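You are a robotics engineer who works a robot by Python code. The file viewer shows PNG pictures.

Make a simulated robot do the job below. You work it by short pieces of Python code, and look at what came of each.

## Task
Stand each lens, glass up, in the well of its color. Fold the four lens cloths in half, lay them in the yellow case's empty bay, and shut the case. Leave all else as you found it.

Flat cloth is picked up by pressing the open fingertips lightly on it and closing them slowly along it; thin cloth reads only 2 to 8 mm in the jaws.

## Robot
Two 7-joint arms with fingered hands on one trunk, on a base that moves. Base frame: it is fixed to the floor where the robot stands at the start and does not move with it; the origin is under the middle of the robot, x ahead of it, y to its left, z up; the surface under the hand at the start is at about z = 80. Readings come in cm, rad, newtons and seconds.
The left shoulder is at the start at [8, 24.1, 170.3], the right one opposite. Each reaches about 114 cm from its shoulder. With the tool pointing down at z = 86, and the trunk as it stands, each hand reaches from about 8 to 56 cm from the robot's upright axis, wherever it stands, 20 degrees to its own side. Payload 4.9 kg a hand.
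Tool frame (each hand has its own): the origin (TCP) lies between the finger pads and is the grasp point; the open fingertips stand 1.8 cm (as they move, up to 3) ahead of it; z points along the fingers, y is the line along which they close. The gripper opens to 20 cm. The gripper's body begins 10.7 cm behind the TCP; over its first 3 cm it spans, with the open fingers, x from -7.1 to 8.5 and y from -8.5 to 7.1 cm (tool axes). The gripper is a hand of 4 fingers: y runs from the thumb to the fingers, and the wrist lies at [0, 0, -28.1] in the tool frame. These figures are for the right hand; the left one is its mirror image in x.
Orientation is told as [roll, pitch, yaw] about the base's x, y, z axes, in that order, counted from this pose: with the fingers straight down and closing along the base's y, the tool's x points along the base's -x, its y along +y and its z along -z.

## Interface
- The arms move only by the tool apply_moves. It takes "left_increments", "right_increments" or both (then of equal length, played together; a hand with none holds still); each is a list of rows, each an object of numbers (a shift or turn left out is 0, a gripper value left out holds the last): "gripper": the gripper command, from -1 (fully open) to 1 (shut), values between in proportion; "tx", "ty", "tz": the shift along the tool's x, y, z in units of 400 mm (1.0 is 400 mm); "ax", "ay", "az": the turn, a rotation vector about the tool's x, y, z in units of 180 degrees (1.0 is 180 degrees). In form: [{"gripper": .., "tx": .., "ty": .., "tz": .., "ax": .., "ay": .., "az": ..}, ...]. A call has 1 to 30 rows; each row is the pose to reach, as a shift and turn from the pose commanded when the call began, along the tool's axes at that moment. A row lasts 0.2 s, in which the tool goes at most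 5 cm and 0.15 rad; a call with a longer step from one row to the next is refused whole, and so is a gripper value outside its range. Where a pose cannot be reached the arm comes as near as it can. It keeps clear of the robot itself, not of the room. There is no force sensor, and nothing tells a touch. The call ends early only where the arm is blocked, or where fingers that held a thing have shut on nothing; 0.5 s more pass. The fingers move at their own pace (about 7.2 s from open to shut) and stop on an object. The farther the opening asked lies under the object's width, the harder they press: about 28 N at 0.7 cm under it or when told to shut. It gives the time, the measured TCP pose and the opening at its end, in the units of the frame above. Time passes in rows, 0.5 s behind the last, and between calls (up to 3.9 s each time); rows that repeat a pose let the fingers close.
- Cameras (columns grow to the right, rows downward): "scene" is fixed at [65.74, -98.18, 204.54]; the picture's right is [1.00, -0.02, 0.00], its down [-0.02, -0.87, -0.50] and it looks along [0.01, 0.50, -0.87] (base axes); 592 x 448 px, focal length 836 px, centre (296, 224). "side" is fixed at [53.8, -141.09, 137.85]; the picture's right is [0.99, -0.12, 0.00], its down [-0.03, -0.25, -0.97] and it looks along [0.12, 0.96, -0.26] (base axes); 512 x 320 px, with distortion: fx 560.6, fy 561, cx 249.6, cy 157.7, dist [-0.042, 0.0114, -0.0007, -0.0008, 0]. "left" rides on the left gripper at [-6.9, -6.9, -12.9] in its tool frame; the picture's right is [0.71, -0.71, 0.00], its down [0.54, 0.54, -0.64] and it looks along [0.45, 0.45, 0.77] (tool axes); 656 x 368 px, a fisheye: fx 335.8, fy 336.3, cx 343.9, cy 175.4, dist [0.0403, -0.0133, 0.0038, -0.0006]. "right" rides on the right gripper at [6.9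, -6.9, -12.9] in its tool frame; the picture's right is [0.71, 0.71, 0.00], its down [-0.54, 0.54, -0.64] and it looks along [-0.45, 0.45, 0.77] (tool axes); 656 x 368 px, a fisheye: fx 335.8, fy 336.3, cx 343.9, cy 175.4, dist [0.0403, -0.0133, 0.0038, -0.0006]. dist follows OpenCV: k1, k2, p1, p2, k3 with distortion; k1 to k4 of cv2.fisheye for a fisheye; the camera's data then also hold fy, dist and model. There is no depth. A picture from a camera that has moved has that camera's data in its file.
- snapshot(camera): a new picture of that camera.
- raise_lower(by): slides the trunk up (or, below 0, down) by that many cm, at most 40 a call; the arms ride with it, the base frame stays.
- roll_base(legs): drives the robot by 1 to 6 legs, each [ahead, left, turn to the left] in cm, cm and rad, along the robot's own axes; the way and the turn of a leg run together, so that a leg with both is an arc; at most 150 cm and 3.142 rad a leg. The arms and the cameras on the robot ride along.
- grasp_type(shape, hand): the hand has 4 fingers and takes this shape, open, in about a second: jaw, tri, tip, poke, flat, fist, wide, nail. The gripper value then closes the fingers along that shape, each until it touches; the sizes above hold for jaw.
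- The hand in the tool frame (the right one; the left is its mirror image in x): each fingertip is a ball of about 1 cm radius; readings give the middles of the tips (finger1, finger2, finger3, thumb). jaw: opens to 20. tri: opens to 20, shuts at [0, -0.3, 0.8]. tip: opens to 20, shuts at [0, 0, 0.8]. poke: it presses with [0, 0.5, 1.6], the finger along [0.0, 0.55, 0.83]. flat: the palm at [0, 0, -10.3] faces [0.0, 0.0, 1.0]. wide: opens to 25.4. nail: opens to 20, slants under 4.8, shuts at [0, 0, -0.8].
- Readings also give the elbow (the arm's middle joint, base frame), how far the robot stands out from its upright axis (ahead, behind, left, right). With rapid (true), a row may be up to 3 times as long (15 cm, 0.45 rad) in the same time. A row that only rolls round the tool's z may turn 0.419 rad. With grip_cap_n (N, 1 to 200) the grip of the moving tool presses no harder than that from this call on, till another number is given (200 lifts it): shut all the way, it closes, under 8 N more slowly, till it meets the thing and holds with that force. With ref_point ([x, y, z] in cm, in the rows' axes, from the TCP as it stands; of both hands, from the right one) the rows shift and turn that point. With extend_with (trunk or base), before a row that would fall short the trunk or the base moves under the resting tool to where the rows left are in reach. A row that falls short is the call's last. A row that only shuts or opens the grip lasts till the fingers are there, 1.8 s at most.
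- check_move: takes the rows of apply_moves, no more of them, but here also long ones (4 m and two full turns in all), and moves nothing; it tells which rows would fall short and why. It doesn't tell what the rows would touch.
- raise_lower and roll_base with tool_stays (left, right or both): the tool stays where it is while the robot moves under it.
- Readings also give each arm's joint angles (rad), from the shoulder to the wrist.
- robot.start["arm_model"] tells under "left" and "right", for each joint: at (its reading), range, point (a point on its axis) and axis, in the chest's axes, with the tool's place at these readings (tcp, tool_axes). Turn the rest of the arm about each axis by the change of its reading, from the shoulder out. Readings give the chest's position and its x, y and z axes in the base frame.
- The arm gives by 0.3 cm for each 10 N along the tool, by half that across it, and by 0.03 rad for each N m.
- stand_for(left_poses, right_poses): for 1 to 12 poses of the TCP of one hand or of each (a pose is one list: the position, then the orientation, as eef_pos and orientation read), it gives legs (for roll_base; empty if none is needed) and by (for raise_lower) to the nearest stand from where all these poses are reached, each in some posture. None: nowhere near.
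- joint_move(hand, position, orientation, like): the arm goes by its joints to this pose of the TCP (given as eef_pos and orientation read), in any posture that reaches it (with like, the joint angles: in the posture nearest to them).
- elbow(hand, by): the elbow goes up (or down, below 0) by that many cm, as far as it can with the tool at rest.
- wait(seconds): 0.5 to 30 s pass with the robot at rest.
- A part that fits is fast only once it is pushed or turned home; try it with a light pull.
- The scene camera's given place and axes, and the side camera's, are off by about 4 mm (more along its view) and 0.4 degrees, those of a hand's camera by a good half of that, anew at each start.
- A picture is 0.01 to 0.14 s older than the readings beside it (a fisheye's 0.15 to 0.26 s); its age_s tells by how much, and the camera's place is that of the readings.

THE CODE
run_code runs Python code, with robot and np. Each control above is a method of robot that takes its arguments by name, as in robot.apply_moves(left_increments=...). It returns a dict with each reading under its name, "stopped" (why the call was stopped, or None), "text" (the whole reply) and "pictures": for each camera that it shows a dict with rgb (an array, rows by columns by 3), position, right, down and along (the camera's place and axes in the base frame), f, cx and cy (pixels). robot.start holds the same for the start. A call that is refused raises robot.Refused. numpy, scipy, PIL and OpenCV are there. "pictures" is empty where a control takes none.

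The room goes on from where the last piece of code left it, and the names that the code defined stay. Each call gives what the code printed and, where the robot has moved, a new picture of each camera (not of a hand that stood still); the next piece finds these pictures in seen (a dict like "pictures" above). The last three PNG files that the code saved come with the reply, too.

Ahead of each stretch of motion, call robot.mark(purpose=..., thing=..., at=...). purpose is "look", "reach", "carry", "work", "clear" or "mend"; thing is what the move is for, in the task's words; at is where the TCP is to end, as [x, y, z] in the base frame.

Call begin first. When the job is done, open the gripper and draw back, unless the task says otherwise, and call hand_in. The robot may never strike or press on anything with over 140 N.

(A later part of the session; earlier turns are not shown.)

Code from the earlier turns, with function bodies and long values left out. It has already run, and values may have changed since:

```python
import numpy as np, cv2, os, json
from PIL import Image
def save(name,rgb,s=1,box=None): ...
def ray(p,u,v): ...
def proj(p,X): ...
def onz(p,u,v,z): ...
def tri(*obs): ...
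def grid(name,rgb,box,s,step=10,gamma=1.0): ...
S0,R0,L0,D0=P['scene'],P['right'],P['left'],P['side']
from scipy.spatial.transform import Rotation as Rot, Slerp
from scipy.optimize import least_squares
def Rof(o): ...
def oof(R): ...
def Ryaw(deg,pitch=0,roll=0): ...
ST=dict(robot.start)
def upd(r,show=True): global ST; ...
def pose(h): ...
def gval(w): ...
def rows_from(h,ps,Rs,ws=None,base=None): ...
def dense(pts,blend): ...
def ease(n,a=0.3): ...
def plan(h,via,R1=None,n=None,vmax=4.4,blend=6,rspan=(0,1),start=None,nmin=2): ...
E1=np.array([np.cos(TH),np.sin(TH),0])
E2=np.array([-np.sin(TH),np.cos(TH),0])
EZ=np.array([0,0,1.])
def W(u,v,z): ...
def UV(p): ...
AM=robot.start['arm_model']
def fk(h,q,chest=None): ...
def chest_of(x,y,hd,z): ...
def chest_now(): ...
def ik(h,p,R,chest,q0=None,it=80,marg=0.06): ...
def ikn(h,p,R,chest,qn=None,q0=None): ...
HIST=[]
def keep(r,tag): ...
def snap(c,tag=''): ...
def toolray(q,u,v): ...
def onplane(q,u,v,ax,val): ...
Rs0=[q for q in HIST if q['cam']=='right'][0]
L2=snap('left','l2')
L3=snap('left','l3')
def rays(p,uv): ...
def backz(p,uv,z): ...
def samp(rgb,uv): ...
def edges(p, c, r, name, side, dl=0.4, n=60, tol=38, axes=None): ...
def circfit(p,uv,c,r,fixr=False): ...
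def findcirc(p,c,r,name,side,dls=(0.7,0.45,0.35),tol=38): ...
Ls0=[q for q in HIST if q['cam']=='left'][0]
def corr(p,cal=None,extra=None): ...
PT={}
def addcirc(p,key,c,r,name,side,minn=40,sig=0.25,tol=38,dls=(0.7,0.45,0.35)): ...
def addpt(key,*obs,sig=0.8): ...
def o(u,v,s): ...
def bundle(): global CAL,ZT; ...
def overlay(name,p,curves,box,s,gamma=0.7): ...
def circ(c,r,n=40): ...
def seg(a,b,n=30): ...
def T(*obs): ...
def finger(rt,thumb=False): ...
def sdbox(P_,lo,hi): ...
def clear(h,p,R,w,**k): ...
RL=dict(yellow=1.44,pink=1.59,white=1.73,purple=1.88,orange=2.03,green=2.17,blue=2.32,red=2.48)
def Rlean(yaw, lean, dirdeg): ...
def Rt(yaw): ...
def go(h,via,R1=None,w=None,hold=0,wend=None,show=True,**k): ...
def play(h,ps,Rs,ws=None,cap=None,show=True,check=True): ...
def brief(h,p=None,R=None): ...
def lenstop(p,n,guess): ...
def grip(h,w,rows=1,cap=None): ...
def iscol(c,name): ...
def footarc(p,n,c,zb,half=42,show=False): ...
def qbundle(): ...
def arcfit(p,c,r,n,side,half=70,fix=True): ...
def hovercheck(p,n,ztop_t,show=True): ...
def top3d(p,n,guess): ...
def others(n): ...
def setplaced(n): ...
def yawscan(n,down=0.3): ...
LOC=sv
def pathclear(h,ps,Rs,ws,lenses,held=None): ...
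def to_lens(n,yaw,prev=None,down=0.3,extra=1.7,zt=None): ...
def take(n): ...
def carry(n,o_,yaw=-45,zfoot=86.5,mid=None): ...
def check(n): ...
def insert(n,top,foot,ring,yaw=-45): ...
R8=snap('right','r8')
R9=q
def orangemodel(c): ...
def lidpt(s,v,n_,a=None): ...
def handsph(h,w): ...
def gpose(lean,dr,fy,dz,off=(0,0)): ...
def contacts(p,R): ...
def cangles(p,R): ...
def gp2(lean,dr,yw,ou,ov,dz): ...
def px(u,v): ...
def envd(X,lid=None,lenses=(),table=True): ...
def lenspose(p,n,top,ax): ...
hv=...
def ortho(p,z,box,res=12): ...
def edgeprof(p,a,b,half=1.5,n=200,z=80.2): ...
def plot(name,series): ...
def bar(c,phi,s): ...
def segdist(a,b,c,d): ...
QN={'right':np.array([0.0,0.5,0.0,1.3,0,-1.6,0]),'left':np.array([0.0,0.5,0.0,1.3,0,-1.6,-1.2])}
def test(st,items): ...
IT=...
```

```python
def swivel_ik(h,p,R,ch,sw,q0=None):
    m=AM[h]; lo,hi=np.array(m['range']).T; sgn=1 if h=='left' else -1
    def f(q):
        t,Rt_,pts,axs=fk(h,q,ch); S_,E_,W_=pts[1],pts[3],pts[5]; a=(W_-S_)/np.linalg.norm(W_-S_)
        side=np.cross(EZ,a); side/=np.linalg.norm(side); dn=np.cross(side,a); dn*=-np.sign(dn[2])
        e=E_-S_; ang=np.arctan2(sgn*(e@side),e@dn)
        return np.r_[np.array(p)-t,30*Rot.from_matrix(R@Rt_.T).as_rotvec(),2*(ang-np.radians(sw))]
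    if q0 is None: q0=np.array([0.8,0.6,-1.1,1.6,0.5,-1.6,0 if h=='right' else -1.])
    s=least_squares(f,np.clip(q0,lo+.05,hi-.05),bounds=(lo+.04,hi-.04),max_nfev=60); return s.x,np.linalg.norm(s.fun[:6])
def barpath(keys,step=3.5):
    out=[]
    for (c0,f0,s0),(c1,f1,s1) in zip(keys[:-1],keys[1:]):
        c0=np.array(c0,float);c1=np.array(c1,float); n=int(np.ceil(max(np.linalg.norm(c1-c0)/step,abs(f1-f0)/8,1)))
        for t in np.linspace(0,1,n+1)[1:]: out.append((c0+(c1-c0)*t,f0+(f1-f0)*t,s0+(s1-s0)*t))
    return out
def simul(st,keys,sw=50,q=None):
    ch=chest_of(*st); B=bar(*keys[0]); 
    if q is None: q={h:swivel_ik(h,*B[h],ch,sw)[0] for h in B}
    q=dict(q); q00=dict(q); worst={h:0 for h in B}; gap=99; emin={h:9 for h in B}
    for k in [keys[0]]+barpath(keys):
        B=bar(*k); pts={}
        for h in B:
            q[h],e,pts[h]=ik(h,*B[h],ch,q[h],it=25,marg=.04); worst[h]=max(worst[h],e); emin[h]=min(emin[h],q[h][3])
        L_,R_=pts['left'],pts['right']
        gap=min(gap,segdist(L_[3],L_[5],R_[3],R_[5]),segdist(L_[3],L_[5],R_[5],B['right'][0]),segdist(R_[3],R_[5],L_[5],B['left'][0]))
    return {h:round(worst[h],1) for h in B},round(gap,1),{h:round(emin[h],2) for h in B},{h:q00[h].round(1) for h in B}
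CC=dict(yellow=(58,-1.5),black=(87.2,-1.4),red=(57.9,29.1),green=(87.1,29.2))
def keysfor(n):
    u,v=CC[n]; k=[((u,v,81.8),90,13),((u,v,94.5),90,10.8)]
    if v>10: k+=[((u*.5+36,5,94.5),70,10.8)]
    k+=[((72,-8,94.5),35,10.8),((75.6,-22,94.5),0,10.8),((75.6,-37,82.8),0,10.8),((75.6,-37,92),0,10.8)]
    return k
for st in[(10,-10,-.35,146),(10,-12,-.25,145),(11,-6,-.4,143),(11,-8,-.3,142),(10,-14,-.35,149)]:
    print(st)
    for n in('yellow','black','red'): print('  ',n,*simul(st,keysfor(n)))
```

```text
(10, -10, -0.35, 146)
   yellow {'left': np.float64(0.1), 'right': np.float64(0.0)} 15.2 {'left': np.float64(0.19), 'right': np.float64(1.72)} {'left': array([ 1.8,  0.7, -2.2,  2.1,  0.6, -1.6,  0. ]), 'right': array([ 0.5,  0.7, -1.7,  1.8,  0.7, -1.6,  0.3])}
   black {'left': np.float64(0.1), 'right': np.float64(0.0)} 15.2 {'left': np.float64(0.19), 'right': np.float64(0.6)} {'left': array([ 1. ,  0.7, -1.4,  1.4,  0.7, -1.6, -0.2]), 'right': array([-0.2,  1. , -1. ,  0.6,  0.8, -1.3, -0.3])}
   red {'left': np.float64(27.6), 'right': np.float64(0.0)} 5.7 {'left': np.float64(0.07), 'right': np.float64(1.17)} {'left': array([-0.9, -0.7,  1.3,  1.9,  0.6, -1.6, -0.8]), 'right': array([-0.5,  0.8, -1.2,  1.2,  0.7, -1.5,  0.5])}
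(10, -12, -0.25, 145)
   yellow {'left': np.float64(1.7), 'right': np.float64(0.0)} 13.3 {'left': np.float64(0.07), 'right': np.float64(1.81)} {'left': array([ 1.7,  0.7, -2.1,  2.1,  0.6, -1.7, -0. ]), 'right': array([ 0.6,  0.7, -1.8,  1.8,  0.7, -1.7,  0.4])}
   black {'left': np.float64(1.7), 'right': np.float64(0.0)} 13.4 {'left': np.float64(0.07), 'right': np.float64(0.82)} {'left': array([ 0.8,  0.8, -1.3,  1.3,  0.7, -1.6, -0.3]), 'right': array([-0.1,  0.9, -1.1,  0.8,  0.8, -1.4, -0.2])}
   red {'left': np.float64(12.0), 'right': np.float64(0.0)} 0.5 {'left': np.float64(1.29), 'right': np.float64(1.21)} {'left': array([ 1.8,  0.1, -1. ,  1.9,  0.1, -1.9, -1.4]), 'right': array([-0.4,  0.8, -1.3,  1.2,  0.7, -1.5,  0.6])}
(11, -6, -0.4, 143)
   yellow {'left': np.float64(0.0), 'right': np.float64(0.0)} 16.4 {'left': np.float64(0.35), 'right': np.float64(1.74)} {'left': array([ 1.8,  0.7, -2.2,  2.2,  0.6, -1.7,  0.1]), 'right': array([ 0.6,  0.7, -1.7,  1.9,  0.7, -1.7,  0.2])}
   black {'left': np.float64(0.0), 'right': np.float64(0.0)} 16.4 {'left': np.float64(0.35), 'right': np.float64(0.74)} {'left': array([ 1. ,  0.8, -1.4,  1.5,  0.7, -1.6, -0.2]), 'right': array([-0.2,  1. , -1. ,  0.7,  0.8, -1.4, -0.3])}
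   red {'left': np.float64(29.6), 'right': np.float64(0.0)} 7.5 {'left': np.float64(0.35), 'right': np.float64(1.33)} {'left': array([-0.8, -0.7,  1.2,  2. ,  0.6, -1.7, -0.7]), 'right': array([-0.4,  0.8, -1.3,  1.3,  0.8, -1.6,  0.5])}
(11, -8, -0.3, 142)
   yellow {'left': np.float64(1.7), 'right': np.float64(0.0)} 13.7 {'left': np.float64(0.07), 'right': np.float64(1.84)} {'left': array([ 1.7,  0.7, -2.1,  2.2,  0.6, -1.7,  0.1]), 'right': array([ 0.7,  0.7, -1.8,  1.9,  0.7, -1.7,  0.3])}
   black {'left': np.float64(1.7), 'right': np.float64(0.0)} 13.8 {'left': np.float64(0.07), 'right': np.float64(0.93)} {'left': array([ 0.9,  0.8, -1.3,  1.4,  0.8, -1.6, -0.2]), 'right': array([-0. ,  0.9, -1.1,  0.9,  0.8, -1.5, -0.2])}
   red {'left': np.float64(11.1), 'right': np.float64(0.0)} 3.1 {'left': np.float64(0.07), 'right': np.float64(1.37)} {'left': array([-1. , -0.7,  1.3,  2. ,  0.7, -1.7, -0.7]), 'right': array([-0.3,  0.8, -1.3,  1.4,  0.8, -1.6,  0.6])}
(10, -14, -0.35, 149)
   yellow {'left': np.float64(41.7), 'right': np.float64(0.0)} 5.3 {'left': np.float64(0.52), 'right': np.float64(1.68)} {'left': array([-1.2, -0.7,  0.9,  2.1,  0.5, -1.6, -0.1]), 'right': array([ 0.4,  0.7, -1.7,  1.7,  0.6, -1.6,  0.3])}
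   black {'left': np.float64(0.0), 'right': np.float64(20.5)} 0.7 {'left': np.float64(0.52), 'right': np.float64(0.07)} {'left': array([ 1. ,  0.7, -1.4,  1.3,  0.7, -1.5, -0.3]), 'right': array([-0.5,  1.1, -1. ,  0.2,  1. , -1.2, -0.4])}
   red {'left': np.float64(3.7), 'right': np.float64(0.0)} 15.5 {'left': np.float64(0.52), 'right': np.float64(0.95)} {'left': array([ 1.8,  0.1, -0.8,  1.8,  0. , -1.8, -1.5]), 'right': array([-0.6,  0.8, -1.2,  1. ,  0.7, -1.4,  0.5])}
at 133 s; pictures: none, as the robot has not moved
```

```python
def bar(c,phi,s,lean=6,tilt=0):
    d=np.cos(np.radians(phi))*E1+np.sin(np.radians(phi))*E2; c=W(*c)
    Q=Rot.from_rotvec(d*np.radians(tilt)).as_matrix()
    return {'left':(c+s*d,Q@Rlean(-225+phi,lean,phi+180)),'right':(c-s*d,Q@Rlean(-45+phi,lean,phi))}
def keysfor(n):
    u,v=CC[n]; k=[((u,v,82.1),0,12),((u,v,94.5),0,10)]
    k+=[((75.6,-14,94.5),0,10),((75.6,-22,94.5),0,10),((75.6,-37,82.8),0,10),((75.6,-37,92),0,10)]
    return k
for st in[(11,-12,-.35,144),(11,-8,-.45,144),(11,-4,-.55,145),(11,-12,-.45,148),(12,2,-.55,142)]:
    print(st)
    for n in('yellow','black','red'): print('  ',n,*simul(st,keysfor(n),sw=55))
```

```text
(11, -12, -0.35, 144)
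   yellow {'left': np.float64(0.0), 'right': np.float64(0.0)} 12.0 {'left': np.float64(0.89), 'right': np.float64(1.69)} {'left': array([ 1.3,  0.8, -1.9,  2. ,  0.6, -1.6, -1.3]), 'right': array([ 0.1,  0.8, -1.8,  1.8,  0.8, -1.6,  0.7])}
   black {'left': np.float64(0.0), 'right': np.float64(0.0)} 8.6 {'left': np.float64(0.89), 'right': np.float64(0.96)} {'left': array([ 0.6,  0.9, -1.2,  1. ,  0.8, -1.4, -1.7]), 'right': array([-0.3,  0.9, -1.2,  1. ,  0.9, -1.5,  0.1])}
   red {'left': np.float64(4.3), 'right': np.float64(0.0)} 4.3 {'left': np.float64(0.89), 'right': np.float64(0.89)} {'left': array([ 1.8,  0.1, -1.2,  1.9,  0.1, -1.8, -2.7]), 'right': array([-0.9,  0.9, -1.2,  0.9,  1. , -1.4,  0.7])}
(11, -8, -0.45, 144)
   yellow {'left': np.float64(0.0), 'right': np.float64(0.0)} 12.4 {'left': np.float64(0.87), 'right': np.float64(1.59)} {'left': array([ 1.3,  0.8, -1.9,  2. ,  0.6, -1.6, -1.2]), 'right': array([ 0.1,  0.7, -1.8,  1.8,  0.8, -1.6,  0.6])}
   black {'left': np.float64(0.0), 'right': np.float64(0.0)} 9.2 {'left': np.float64(0.87), 'right': np.float64(0.91)} {'left': array([ 0.7,  0.9, -1.3,  1.1,  0.8, -1.4, -1.7]), 'right': array([-0.3,  0.9, -1.2,  0.9,  0.9, -1.5,  0. ])}
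   red {'left': np.float64(22.8), 'right': np.float64(0.0)} 3.5 {'left': np.float64(0.87), 'right': np.float64(1.0)} {'left': array([-1.1, -0.8,  1.2,  2. ,  0.7, -1.5, -2. ]), 'right': array([-0.9,  0.9, -1.2,  1. ,  0.9, -1.5,  0.7])}
(11, -4, -0.55, 145)
   yellow {'left': np.float64(0.0), 'right': np.float64(0.0)} 12.5 {'left': np.float64(0.8), 'right': np.float64(1.46)} {'left': array([ 1.4,  0.7, -2. ,  2. ,  0.6, -1.6, -1.2]), 'right': array([ 0.1,  0.7, -1.8,  1.8,  0.8, -1.6,  0.5])}
   black {'left': np.float64(0.0), 'right': np.float64(0.0)} 9.7 {'left': np.float64(0.8), 'right': np.float64(0.81)} {'left': array([ 0.8,  0.9, -1.3,  1.1,  0.8, -1.4, -1.6]), 'right': array([-0.4,  0.9, -1.2,  0.8,  0.9, -1.5, -0.1])}
   red {'left': np.float64(21.3), 'right': np.float64(0.0)} 3.9 {'left': np.float64(0.8), 'right': np.float64(1.07)} {'left': array([-1. , -0.8,  1.1,  2. ,  0.6, -1.5, -1.9]), 'right': array([-0.9,  0.9, -1.3,  1.1,  0.9, -1.5,  0.6])}
(11, -12, -0.45, 148)
   yellow {'left': np.float64(0.0), 'right': np.float64(0.0)} 11.9 {'left': np.float64(0.93), 'right': np.float64(1.53)} {'left': array([ 1.5,  0.7, -2. ,  1.9,  0.5, -1.5, -1.3]), 'right': array([-0. ,  0.7, -1.7,  1.7,  0.8, -1.6,  0.7])}
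   black {'left': np.float64(0.0), 'right': np.float64(0.0)} 8.5 {'left': np.float64(0.93), 'right': np.float64(0.68)} {'left': array([ 0.7,  0.8, -1.3,  1. ,  0.8, -1.3, -1.7]), 'right': array([-0.5,  0.9, -1.1,  0.7,  0.9, -1.4, -0. ])}
   red {'left': np.float64(30.4), 'right': np.float64(0.0)} 1.7 {'left': np.float64(0.93), 'right': np.float64(0.65)} {'left': array([-1. , -0.7,  1.2,  1.9,  0.6, -1.5, -2.1]), 'right': array([-1.1,  0.9, -1.1,  0.7,  1. , -1.3,  0.5])}
(12, 2, -0.55, 142)
   yellow {'left': np.float64(0.0), 'right': np.float64(0.0)} 12.1 {'left': np.float64(0.55), 'right': np.float64(1.48)} {'left': array([ 1.2,  0.8, -1.9,  2. ,  0.6, -1.6, -1. ]), 'right': array([ 0.3,  0.8, -1.8,  1.9,  0.8, -1.7,  0.5])}
   black {'left': np.float64(0.0), 'right': np.float64(0.0)} 10.5 {'left': np.float64(0.55), 'right': np.float64(1.02)} {'left': array([ 0.7,  0.9, -1.3,  1.1,  0.8, -1.4, -1.6]), 'right': array([-0.2,  0.9, -1.2,  1. ,  0.9, -1.6, -0.1])}
   red {'left': np.float64(39.9), 'right': np.float64(0.0)} 6.6 {'left': np.float64(0.55), 'right': np.float64(1.35)} {'left': array([-1.1, -0.8,  1.1,  2.1,  0.6, -1.6, -1.7]), 'right': array([-0.6,  0.8, -1.4,  1.3,  0.9, -1.6,  0.7])}
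at 133 s; pictures: none, as the robot has not moved
```

```python
def bar(c,phi,s,lean=6,tilt=0):
    d=np.cos(np.radians(phi))*E1+np.sin(np.radians(phi))*E2; c=W(*c)
    Q=Rot.from_rotvec(d*np.radians(tilt)).as_matrix()
    return {'left':(c+s*d,Q@Rlean(-225+phi,lean,phi+180)),'right':(c-s*d,Q@Rlean(-45+phi,lean,phi+180))}
for st in[(11,-8,-.45,146),(11,-10,-.42,147)]:
    print(st)
    for n in('yellow','black'): print('  ',n,*simul(st,keysfor(n),sw=55))
for p,nm in((W(86,-37,82.8),'left'),(W(85.6,-20,94.5),'left'),(W(66,-37,82.8),'right')):
    print(clear(nm,p,bar((0,0,0),0,0)[nm][1],1.0,lenses=LOC))
def leg_to(x,y,hd):
    x0,y0,h0=ST['robot x, y, heading']; dth=hd-h0; hm=h0+dth/2; d=np.array([x-x0,y-y0]); k=np.sinc(dth/2/np.pi)
    return [float((d[0]*np.cos(hm)+d[1]*np.sin(hm))/k),float((-d[0]*np.sin(hm)+d[1]*np.cos(hm))/k),float(dth)]
p0,Ra=pose('right'); tg=np.array([53,-28,97.])
ps_,Rs_=plan('right',[p0+[0,0,9],tg],Rt(-45),blend=4)
print(pathclear('right',ps_,Rs_,[5]*len(ps_),LOC))
robot.mark(purpose='clear',thing='orange lens',at=[53,-28,97])
play('right',ps_,Rs_,[None if p[2]<90 else 7.2 for p in ps_])
robot.mark(purpose='reach',thing='yellow lens cloth',at=[float(x) for x in W(50,-1.5,82)])
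r=upd(robot.roll_base(legs=[leg_to(11,-9,-.44)],tool_stays='right'))
L4=snap('left','l4');R14=snap('right','r14')
```

```text
(11, -8, -0.45, 146)
   yellow {'left': np.float64(0.0), 'right': np.float64(0.0)} 17.2 {'left': np.float64(0.81), 'right': np.float64(1.72)} {'left': array([ 1.3,  0.7, -2. ,  1.9,  0.6, -1.6, -1.2]), 'right': array([ 0.2,  0.7, -1.9,  1.9,  0.6, -1.6,  0.7])}
   black {'left': np.float64(0.0), 'right': np.float64(0.0)} 12.7 {'left': np.float64(0.81), 'right': np.float64(1.13)} {'left': array([ 0.7,  0.9, -1.3,  1. ,  0.8, -1.4, -1.7]), 'right': array([-0.2,  0.8, -1.3,  1.1,  0.7, -1.4,  0.2])}
(11, -10, -0.42, 147)
   yellow {'left': np.float64(0.0), 'right': np.float64(0.0)} 16.9 {'left': np.float64(0.82), 'right': np.float64(1.74)} {'left': array([ 1.3,  0.7, -2. ,  1.9,  0.6, -1.5, -1.3]), 'right': array([ 0.1,  0.7, -1.9,  1.9,  0.6, -1.6,  0.8])}
   black {'left': np.float64(0.0), 'right': np.float64(0.0)} 12.2 {'left': np.float64(0.82), 'right': np.float64(1.1)} {'left': array([ 0.6,  0.9, -1.3,  1. ,  0.8, -1.3, -1.7]), 'right': array([-0.2,  0.8, -1.3,  1.1,  0.7, -1.4,  0.2])}
{'wall': 13.11, 'table': 0.84, 'case': -0.93, 'lid': 1.1, 'green': 2.38, 'pink': 14.69, 'yellow': 18.64, 'red': 2.5, 'white': 13.37, 'purple': 7.8, 'blue': 10.08, 'orange': 10.2}
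{'wall': 13.51, 'table': 12.54, 'case': 8.04, 'lid': 4.2, 'green': 21.74, 'pink': 27.5, 'yellow': 33.97, 'red': 21.49, 'white': 30.93, 'purple': 23.81, 'blue': 29.12, 'orange': 29.23}
{'wall': 33.29, 'table': 0.84, 'case': -0.96, 'lid': 20.59, 'green': 7.53, 'pink': 3.42, 'yellow': 10.95, 'red': 13.78, 'white': 10.58, 'purple': 2.76, 'blue': 17.76, 'orange': 13.11}
(0.37, 'orange', 0)
right t=136.9 uv=[ 55.79 -21.9   96.86] rpy=[ -0.1  -0.1 -51.4] w=7.21 err=[ 0.04  0.11 -0.14] rot=[-0.2  0.  -0.1] chest z 157.91
t 143.9 stopped None
  left [77.54, 9.61, 97.58] [ 1.000e-01 -2.000e-01 -1.663e+02] w 7.83 q [-0.648, 0.283, 1.295, 1.859, -0.288, -1.925, -1.627] elb [38.6, -0.8, 115.3]
  right [52.98, -28.21, 96.83] [ -0.2   0.2 -51.8] w 7.21 q [-0.353, 0.026, -0.229, 1.932, 0.007, -1.958, -0.527] elb [13.3, -33.7, 113.3]
  base [11.18, -8.87, -0.446] chest [11.68, -9.01, 157.91]
at 144 s; pictures: scene, right, left, side
```

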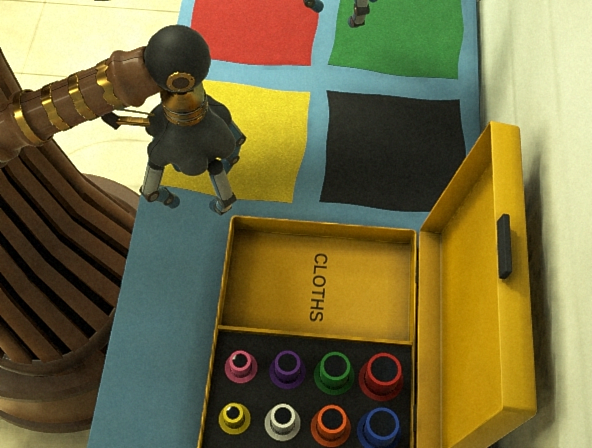

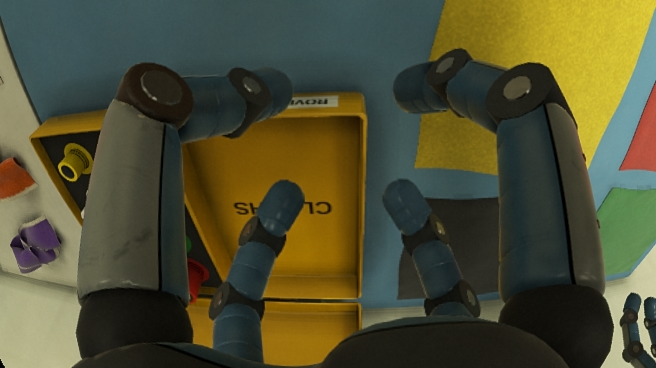

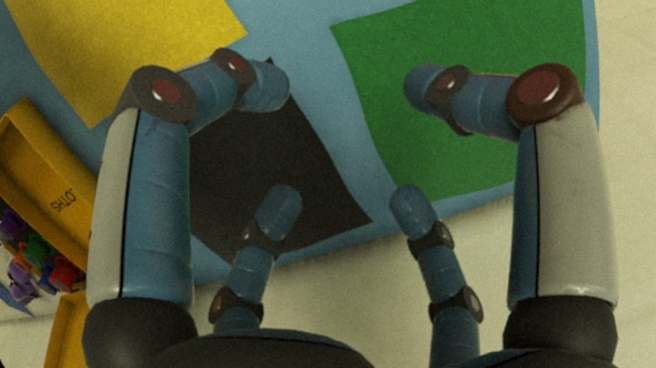

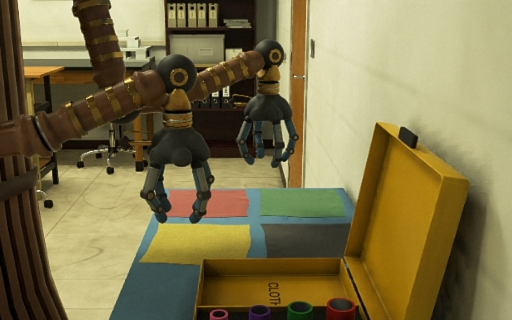

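```python
YAW={'left':-225,'right':-45}
def pinchpose(h,P_,phi,w,zc,lean=6):
    R=Rlean(YAW[h]+phi,lean,phi+180); a=(w/2+1)*0.7071
    d=-(np.cos(np.radians(phi))*E1+np.sin(np.radians(phi))*E2); dt=Rt(YAW[h]+phi).T@d
    return W(P_[0],P_[1],zc)-R@(a*dt+np.array([0,0,.8])),R
PP={'right':(47.4,-.52),'left':(67.6,-1.9)}; PHI=-3.5; W0=7.2
ch=chest_now(); tg={}
for h in('left','right'):
    p,R=pinchpose(h,PP[h],PHI,W0,81.2+2+12); q,e=swivel_ik(h,p,R,ch,50); tg[h]=(p,R,q)
    print(h,UV(p).round(2),q.round(2),round(e,2),fk(h,q,ch)[2][3].round(0))
    p,R=pinchpose(h,PP[h],PHI,W0,81.2); print([UV(p+R@np.array(t)).round(2) for t in([4.6,0,.8],[0,4.6,.8],[-4.6,0,.8],[0,-4.6,.8])],clear(h,p,R,W0))
for h in('left','right'):
    p,R,q=tg[h]
    robot.mark(purpose='reach',thing='yellow lens cloth',at=[float(x) for x in p-[0,0,14.3]])
    r=upd(robot.joint_move(hand=h,position=[float(x) for x in p],orientation=[float(x) for x in oof(R)],like=[float(x) for x in q]))
r=upd(robot.raise_lower(by=-12))
```

```text
left [70.75 -2.09 96.34] [ 1.31  0.69 -1.89  1.98  0.56 -1.64 -1.34] 0.0 [ 50.  28. 122.]
[array([73.86, -5.54, 81.88]), array([67.4 , -5.15, 81.2 ]), array([67.8 ,  1.35, 81.2 ]), array([74.26,  0.95, 81.88])] {'wall': 26.48, 'table': 0.15, 'case': 11.45, 'lid': 18.78}
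right [50.55 -0.71 96.34] [ 0.12  0.69 -1.74  1.85  0.58 -1.67  0.69] 0.0 [ 34. -45. 123.]
[array([47.6 ,  2.73, 81.2 ]), array([54.06,  2.33, 81.88]), array([53.66, -4.16, 81.88]), array([47.2 , -3.77, 81.2 ])] {'wall': 46.86, 'table': 0.15, 'case': 13.66, 'lid': 37.22}
t 153.1 stopped None
  left [70.07, -9.84, 96.34] [ -4.3   4.1 125.2] w 7.83 q [1.316, 0.716, -1.904, 1.984, 0.579, -1.627, -1.316] elb [50.0, 28.5, 123.3]
  right [52.98, -28.22, 96.83] [ -0.2   0.2 -51.8] w 7.21 q [-0.353, 0.026, -0.229, 1.934, 0.007, -1.958, -0.527] elb [13.3, -33.7, 113.3]
  base [11.18, -8.86, -0.446] chest [11.69, -8.97, 157.89]
t 157.7 stopped None
  left [70.07, -9.83, 96.34] [ -4.3   4.1 125.2] w 7.83 q [1.316, 0.716, -1.906, 1.986, 0.578, -1.627, -1.316] elb [50.0, 28.5, 123.3]
  right [50.14, -6.29, 96.31] [  4.3  -4.2 -55.1] w 7.21 q [0.115, 0.653, -1.71, 1.847, 0.545, -1.691, 0.663] elb [32.8, -44.8, 122.0]
  base [11.18, -8.86, -0.446] chest [11.76, -8.93, 157.91]
t 159.7 stopped None
  left [70.04, -9.83, 84.4] [ -4.3   4.1 125.2] w 7.83 q [1.314, 0.717, -1.904, 1.988, 0.581, -1.628, -1.314] elb [50.1, 28.5, 111.3]
  right [50.17, -6.25, 84.42] [  4.3  -4.2 -55.2] w 7.21 q [0.112, 0.656, -1.707, 1.847, 0.548, -1.693, 0.667] elb [33.0, -44.8, 110.1]
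  base [11.18, -8.86, -0.446] chest [11.71, -8.95, 145.85]
at 160 s; pictures: scene, right, left, side
```

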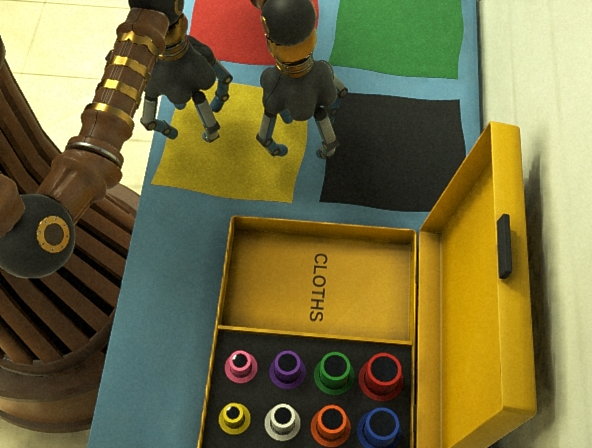

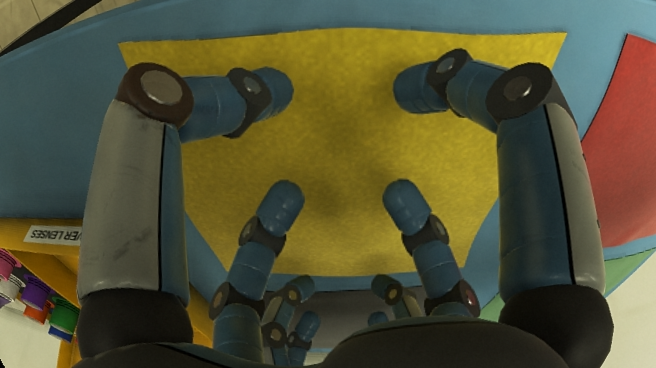

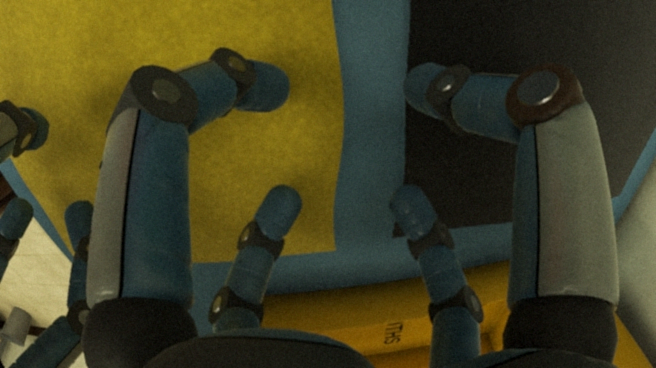

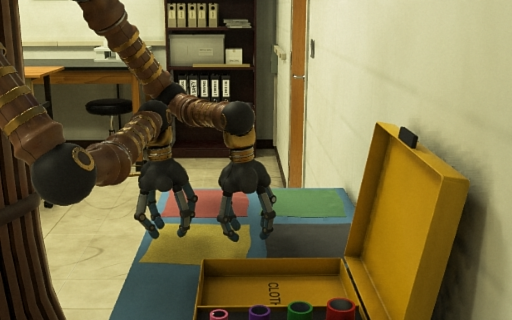

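```python
R15=snap('right','c1'); L5=snap('left','c1')
def corner(p,u,v):
    g=p['rgb'].astype(np.float32); g=(g[...,0]-g[...,2]).astype(np.float32)
    c=cv2.cornerSubPix(g,np.array([[[u,v]]],np.float32),(4,4),(-1,-1),(3,40,.01))[0,0]; return c
a=corner(R15,118,42); b=corner(R15,567,33); print(a,b)
for z in(80,80.1,80.2,80.3,80.4):
    A=UV(onz(corr(R15),*a,z));B=UV(onz(corr(R15),*b,z)); print(z,A.round(2),B.round(2),np.linalg.norm(A-B).round(2))
print(UV(PT['t_y4']).round(2),UV(PT['t_y1']).round(2),np.linalg.norm(PT['t_y4']-PT['t_y1']))
print(UV(onz(corr(L5),335,250,80.2)),UV(PT['t_y3']))
CMD={h:pose(h) for h in('left','right')}
def sync():
    for h in('left','right'): CMD[h]=pose(h)
def play2(seq,cap=None,check=True,**kw2):
    # seq: list of dict hand -> (p,R,w)
    r=None
    for i in range(0,len(seq),30):
        part=seq[i:i+30]; kw={}
        for h in part[0]:
            kw[h+'_increments']=rows_from(h,[s[h][0] for s in part],[s[h][1] for s in part],[s[h][2] for s in part],base=CMD[h])
        if check:
            t=robot.check_move(**kw)['text']
            if not t.startswith('every row'): print(t); raise RuntimeError('reach')
        if cap is not None: kw['grip_cap_n']=cap
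        r=upd(robot.apply_moves(**kw,**kw2),False)
        if r['stopped']: print('STOPPED',r['stopped'],r['text'][:600]); sync(); break
        for h in part[0]: CMD[h]=(np.array(part[-1][h][0]),part[-1][h][1])
    for h in seq[0]: brief(h,*CMD[h]); print('    ',ST[h+'_fingertips'])
    return r
ZC=80.8
robot.mark(purpose='reach',thing='yellow lens cloth',at=[float(x) for x in pinchpose('right',PP['right'],PHI,W0,ZC)[0]])
seq=[{h:(*pinchpose(h,PP[h],PHI,W0,z),W0) for h in PP} for z in(82.6,81.9,81.4,81.05,ZC)]
play2(seq)
```

```text
[117.41729   43.016075] [566.63184  32.15186]
80 [ 44.61 -13.18  80.  ] [45.82 12.33 80.  ] 25.54
80.1 [ 44.58 -13.1   80.1 ] [45.78 12.26 80.1 ] 25.39
80.2 [ 44.55 -13.02  80.2 ] [45.74 12.18 80.2 ] 25.23
80.3 [ 44.52 -12.94  80.3 ] [45.7  12.11 80.3 ] 25.07
80.4 [ 44.49 -12.86  80.4 ] [45.66 12.03 80.4 ] 24.92
[ 44.58 -12.82  80.2 ] [45.68 12.05 80.19] 24.896948679223076
[ 69.82883125 -14.47492897  80.2       ] [ 69.66183192 -14.23713181  80.1992762 ]
right t=161.2 uv=[50.45 -0.74 82.26] rpy=[  3.9  -3.7 -54.5] w=7.26 err=[-0.1  -0.03  0.32] rot=[0.2 0.6 0.4] chest z 145.87
     [[4.5, 0.03, 0.86], [0.0, 4.49, 0.74], [-4.53, 0.0, 0.86], [0.05, -4.54, 0.78]]
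left t=161.2 uv=[70.8  -2.1  82.18] rpy=[ -4.1   3.9 124.7] w=7.1 err=[ 0.05 -0.01  0.24] rot=[ 0.2  0.3 -0.4] chest z 145.87
     [[-4.24, 0.01, 0.68], [-0.01, 4.25, 0.74], [4.55, 0.05, 0.77], [-0.04, -4.67, 0.76]]
at 161 s; pictures: scene, right, left, side
```

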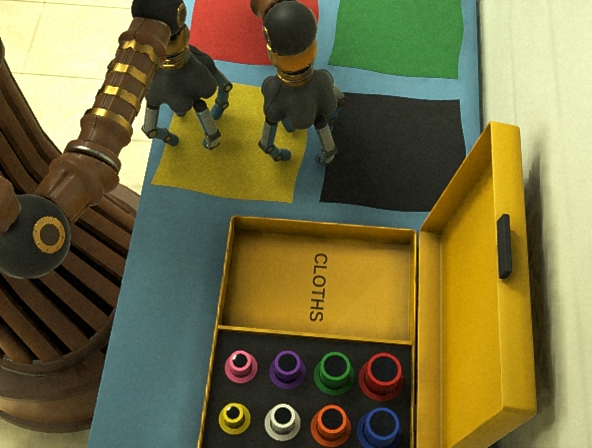

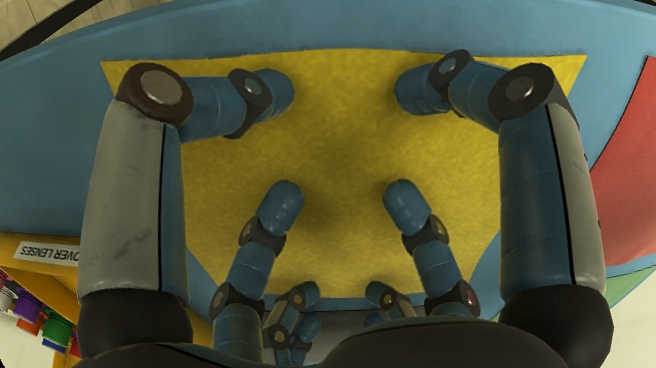

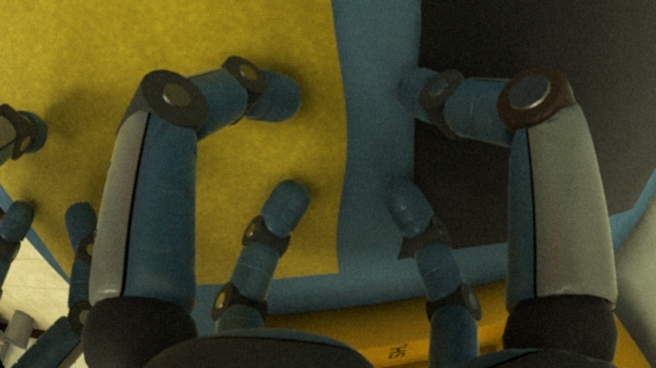

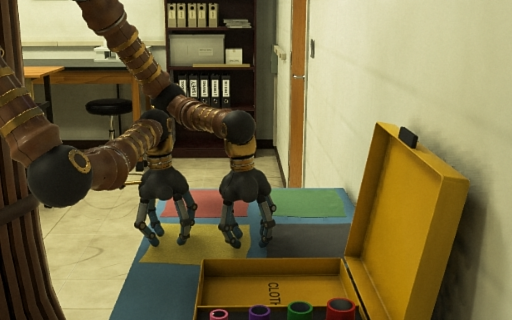

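```python
ZC=80.88
robot.mark(purpose='work',thing='yellow lens cloth',at=[float(x) for x in pinchpose('right',PP['right'],PHI,.6,ZC)[0]])
ws=np.arange(W0-.4,3.5,-.4)
seq=[{h:(*pinchpose(h,PP[h],PHI,w,ZC),w) for h in PP} for w in ws]
play2(seq,cap=20)
def pair(name='a.png',s=2.1,g=.75):
    im=np.vstack([snap('right')['rgb'],snap('left')['rgb']]); save(name,(255*(im/255.)**g).astype(np.uint8),s)
pair()
```

```text
right t=163.5 uv=[49.29 -0.67 81.81] rpy=[  4.1  -4.2 -54.6] w=3.46 err=[ 0.01 -0.03 -0.07] rot=[-0.   0.1  0.3] chest z 145.83
     [[1.42, -0.02, 0.14], [0.02, 1.39, 0.13], [-1.45, -0.01, 0.16], [-0.01, -1.96, 0.45]]
left t=163.5 uv=[69.53 -2.   81.8 ] rpy=[ -4.2   4.1 124.7] w=3.59 err=[ 0.05  0.01 -0.08] rot=[ 0.1  0.2 -0.4] chest z 145.83
     [[-0.98, -0.07, -0.08], [-0.05, 1.02, -0.16], [0.99, -0.06, -0.22], [0.07, -1.53, 0.11]]
at 163 s; pictures: scene, right, left, side, a.png
```

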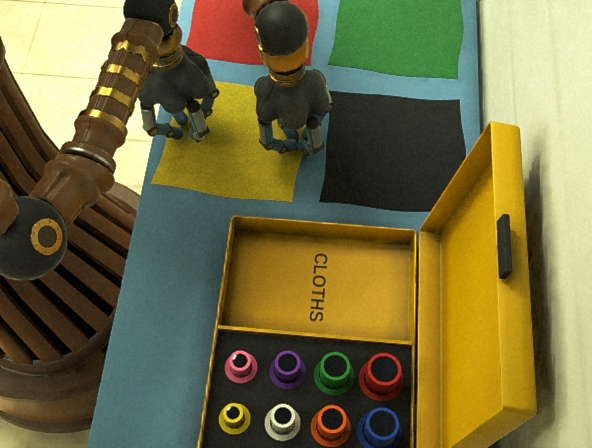

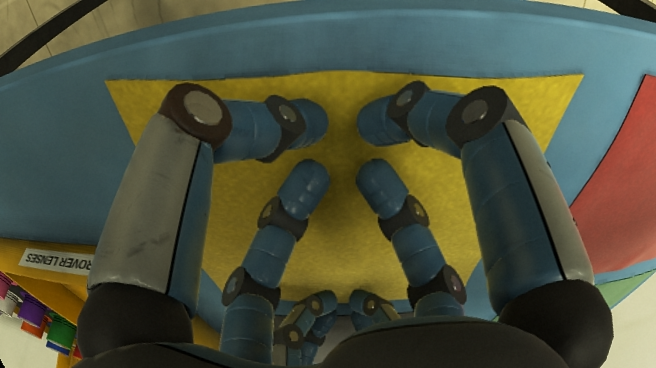

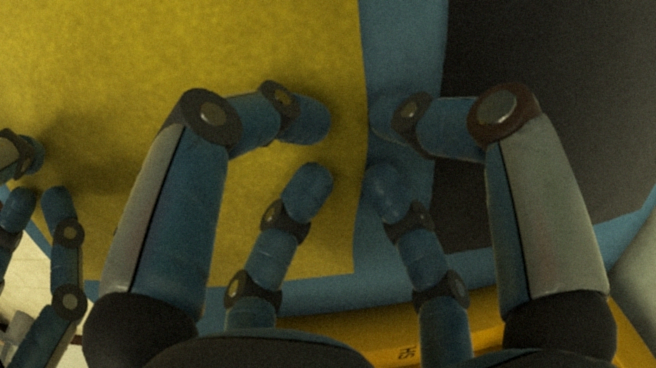

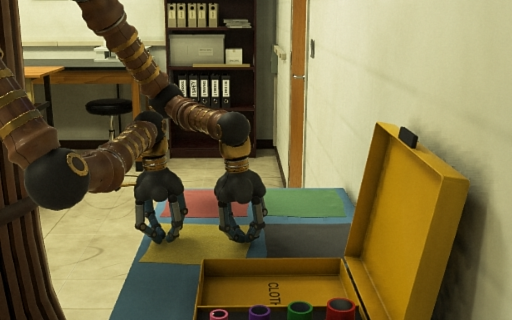

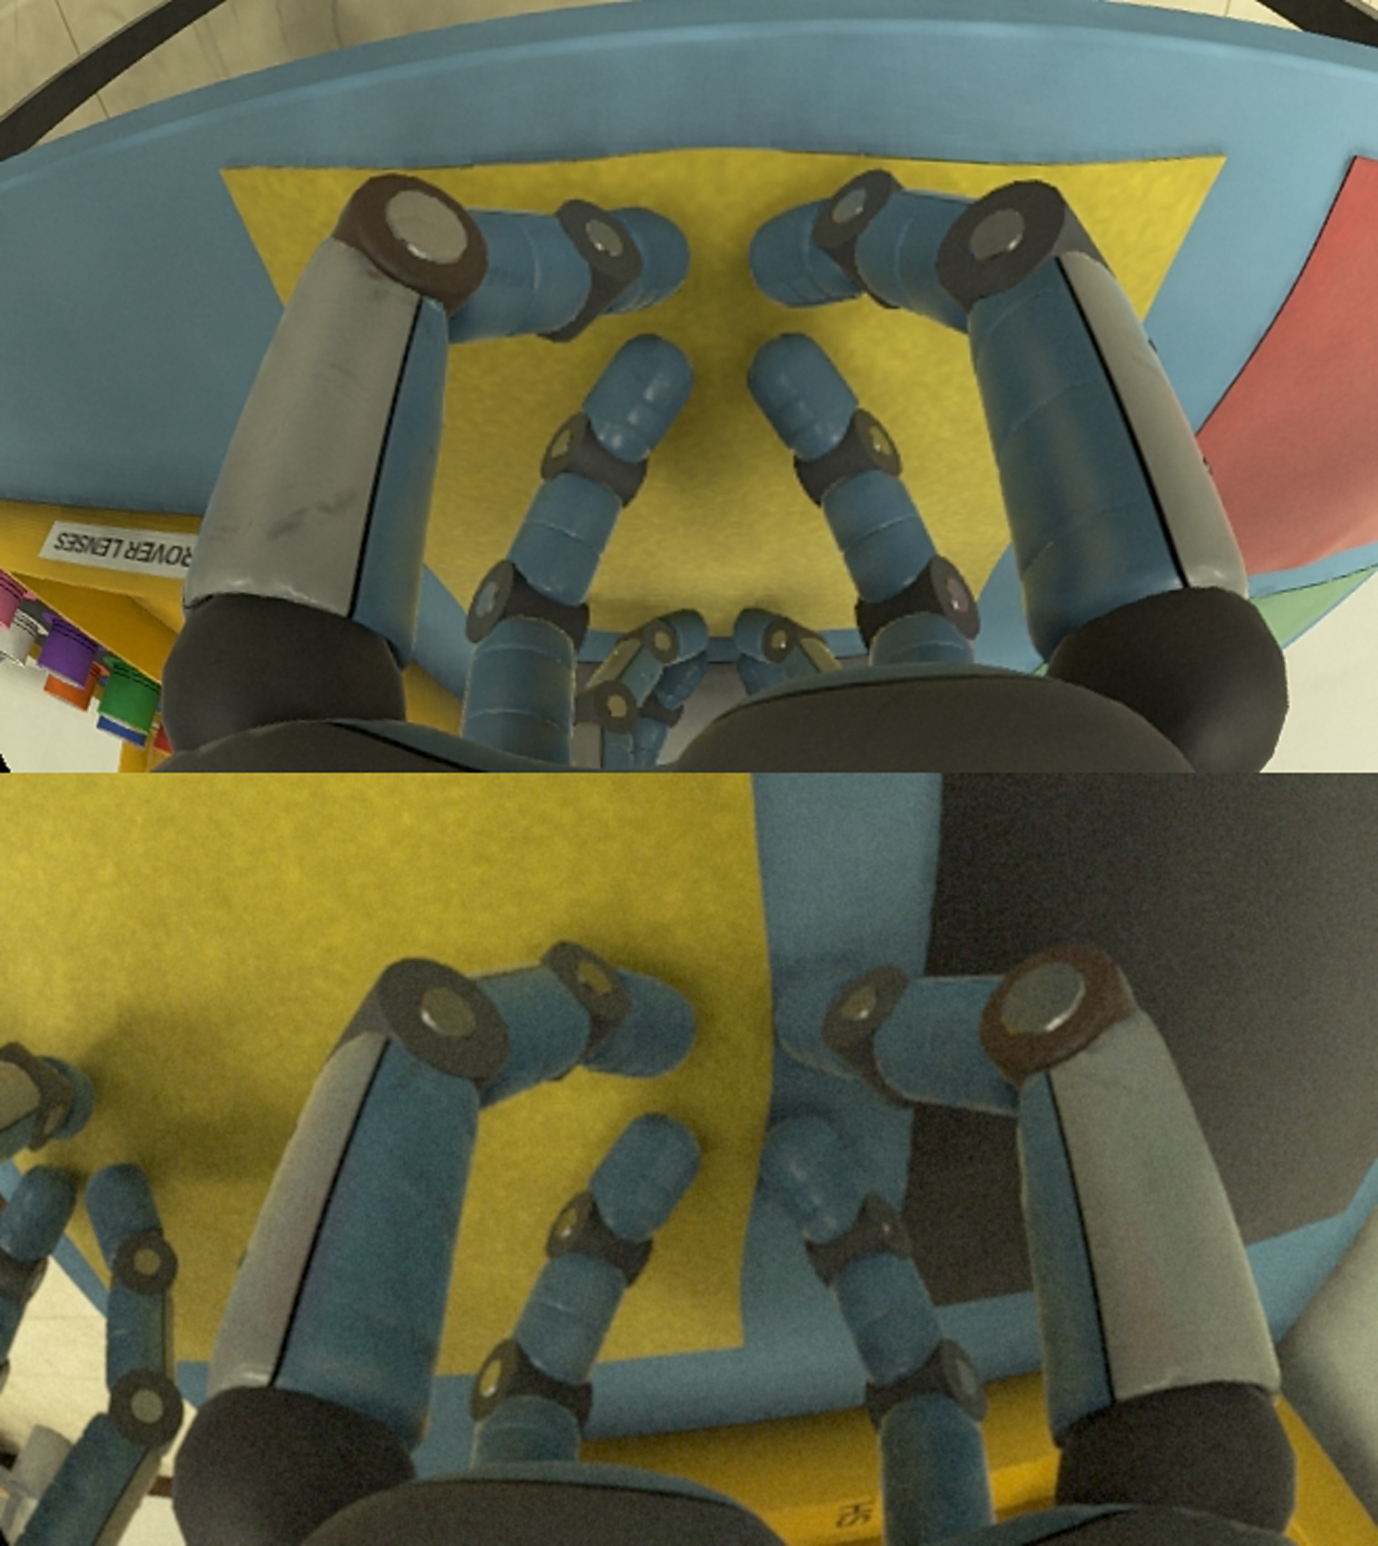

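```python
r=robot.snapshot(camera='right'); print(r['text'])
q=snap('right'); 
def tipsw(q): return np.array([q['tcp']+q['R']@np.array(t) for t in q['tips']])
overlay('a.png',q,[circ(t,.03,4) for t in tipsw(q)],(230,50,460,250),5)
q2=[x for x in HIST if x['tag']=='grip_yellow'][0]
overlay('b.png',q2,[circ(t,.03,4) for t in tipsw(q2)],(230,50,460,250),5)
grid('c.png',snap('side')['rgb'],(120,160,290,270),7,gamma=.7)
```

```text
taken
at 163 s; pictures: a.png, b.png, c.png
```

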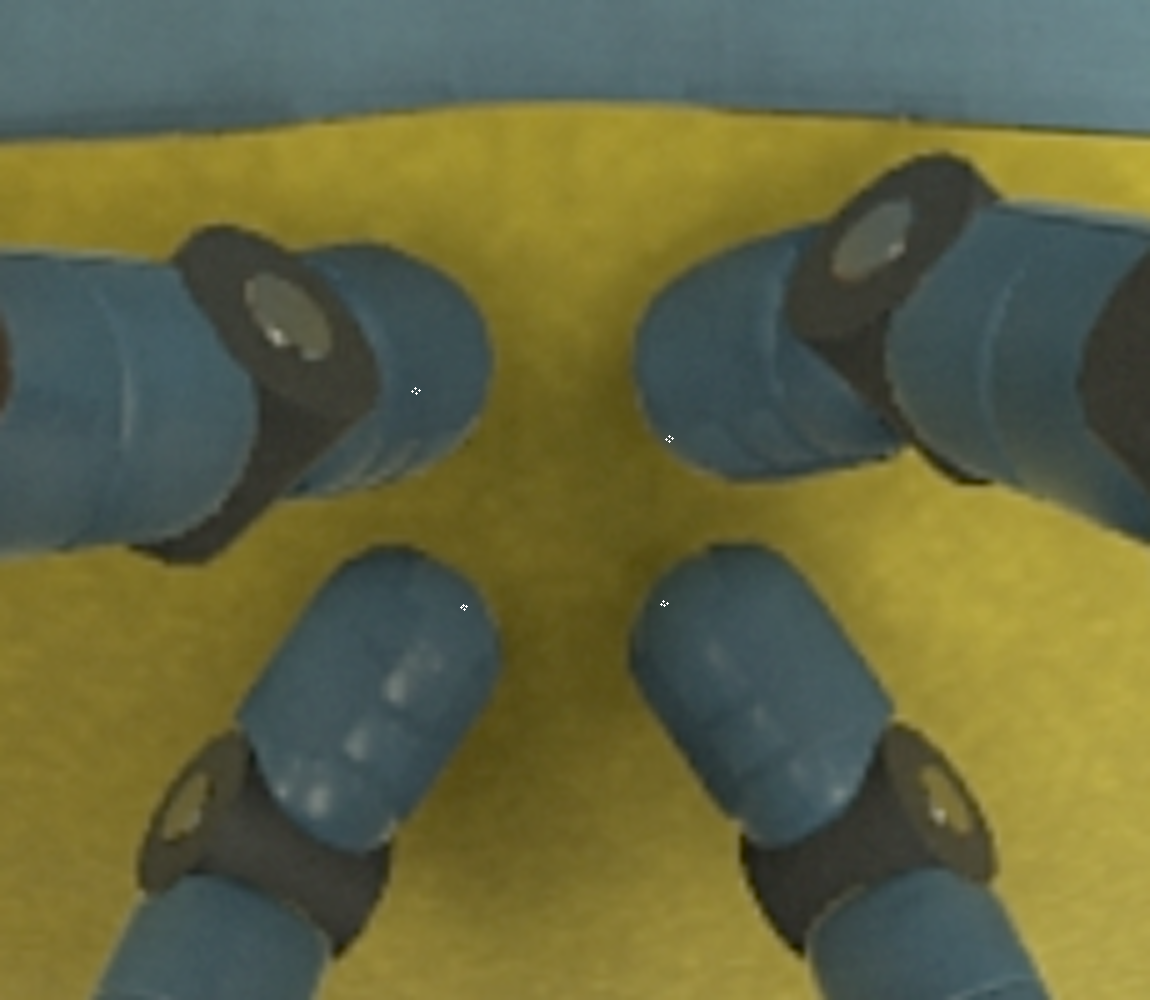

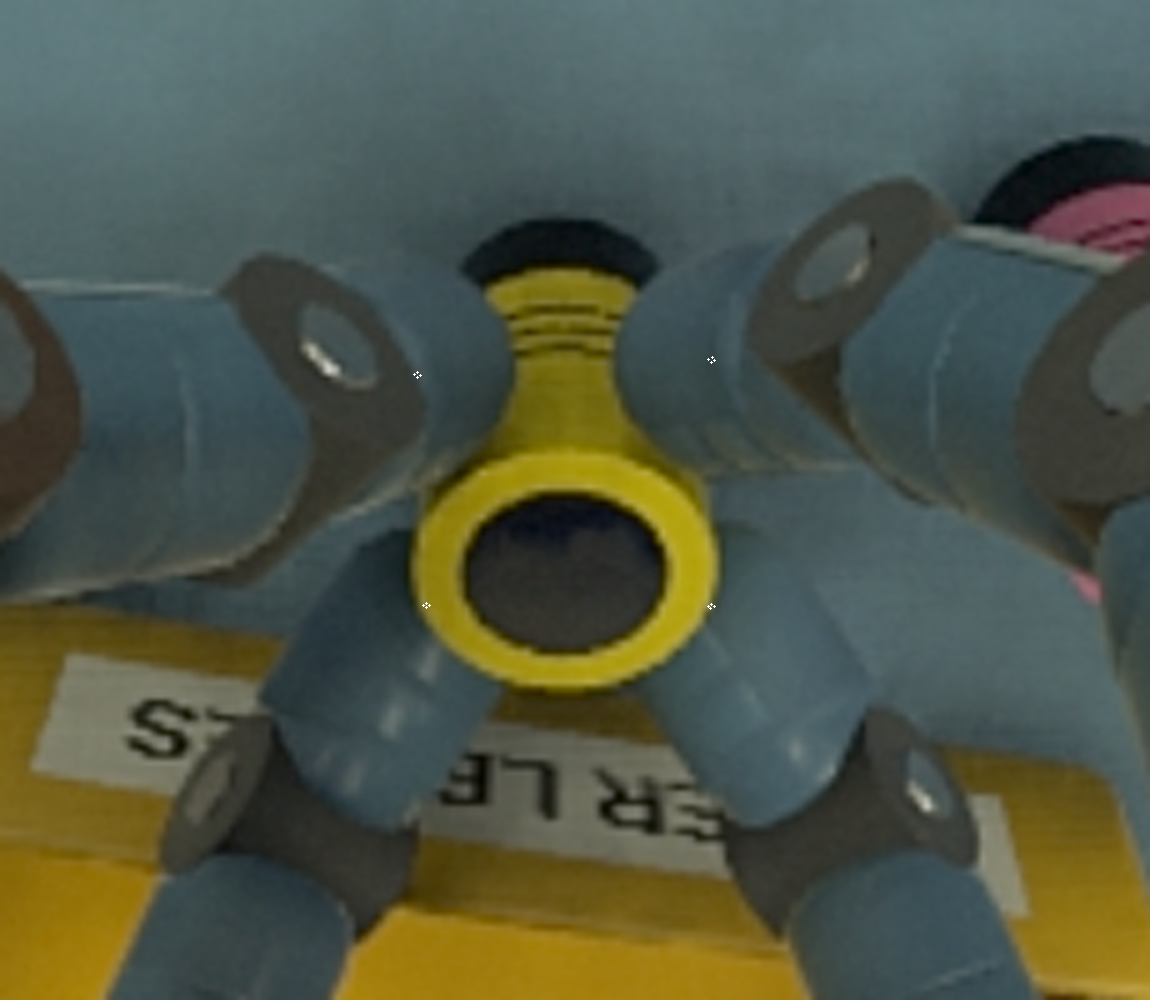

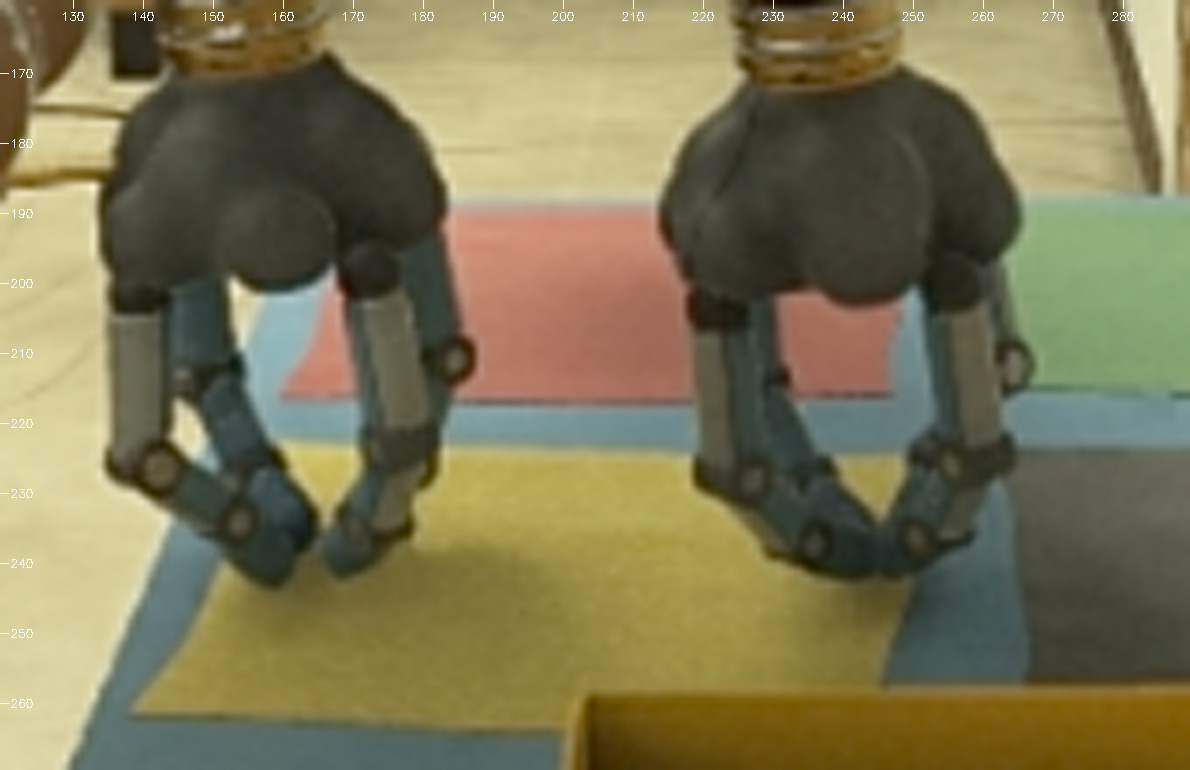

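```python
r=upd(robot.wait(seconds=0.5),False)
for h in('left','right'): brief(h,*CMD[h]); print(ST[h+'_fingertips'])
pair()
```

```text
left t=164.0 uv=[69.6  -1.96 81.94] rpy=[ -4.2   4.2 124.8] w=3.62 err=[0.11 0.05 0.06] rot=[ 0.   0.1 -0.3] chest z 145.86
[[-2.41, -0.01, 0.59], [-0.01, 2.32, 0.62], [2.72, 0.03, 0.84], [0.07, -2.8, 0.78]]
right t=164.0 uv=[49.4  -0.61 81.97] rpy=[  4.3  -4.2 -54.7] w=3.54 err=[0.11 0.02 0.09] rot=[ 0.1 -0.   0.2] chest z 145.86
[[2.31, 0.04, 0.59], [-0.04, 2.68, 0.8], [-2.71, -0.05, 0.85], [-0.01, -2.32, 0.56]]
at 164 s; pictures: scene, side, a.png
```

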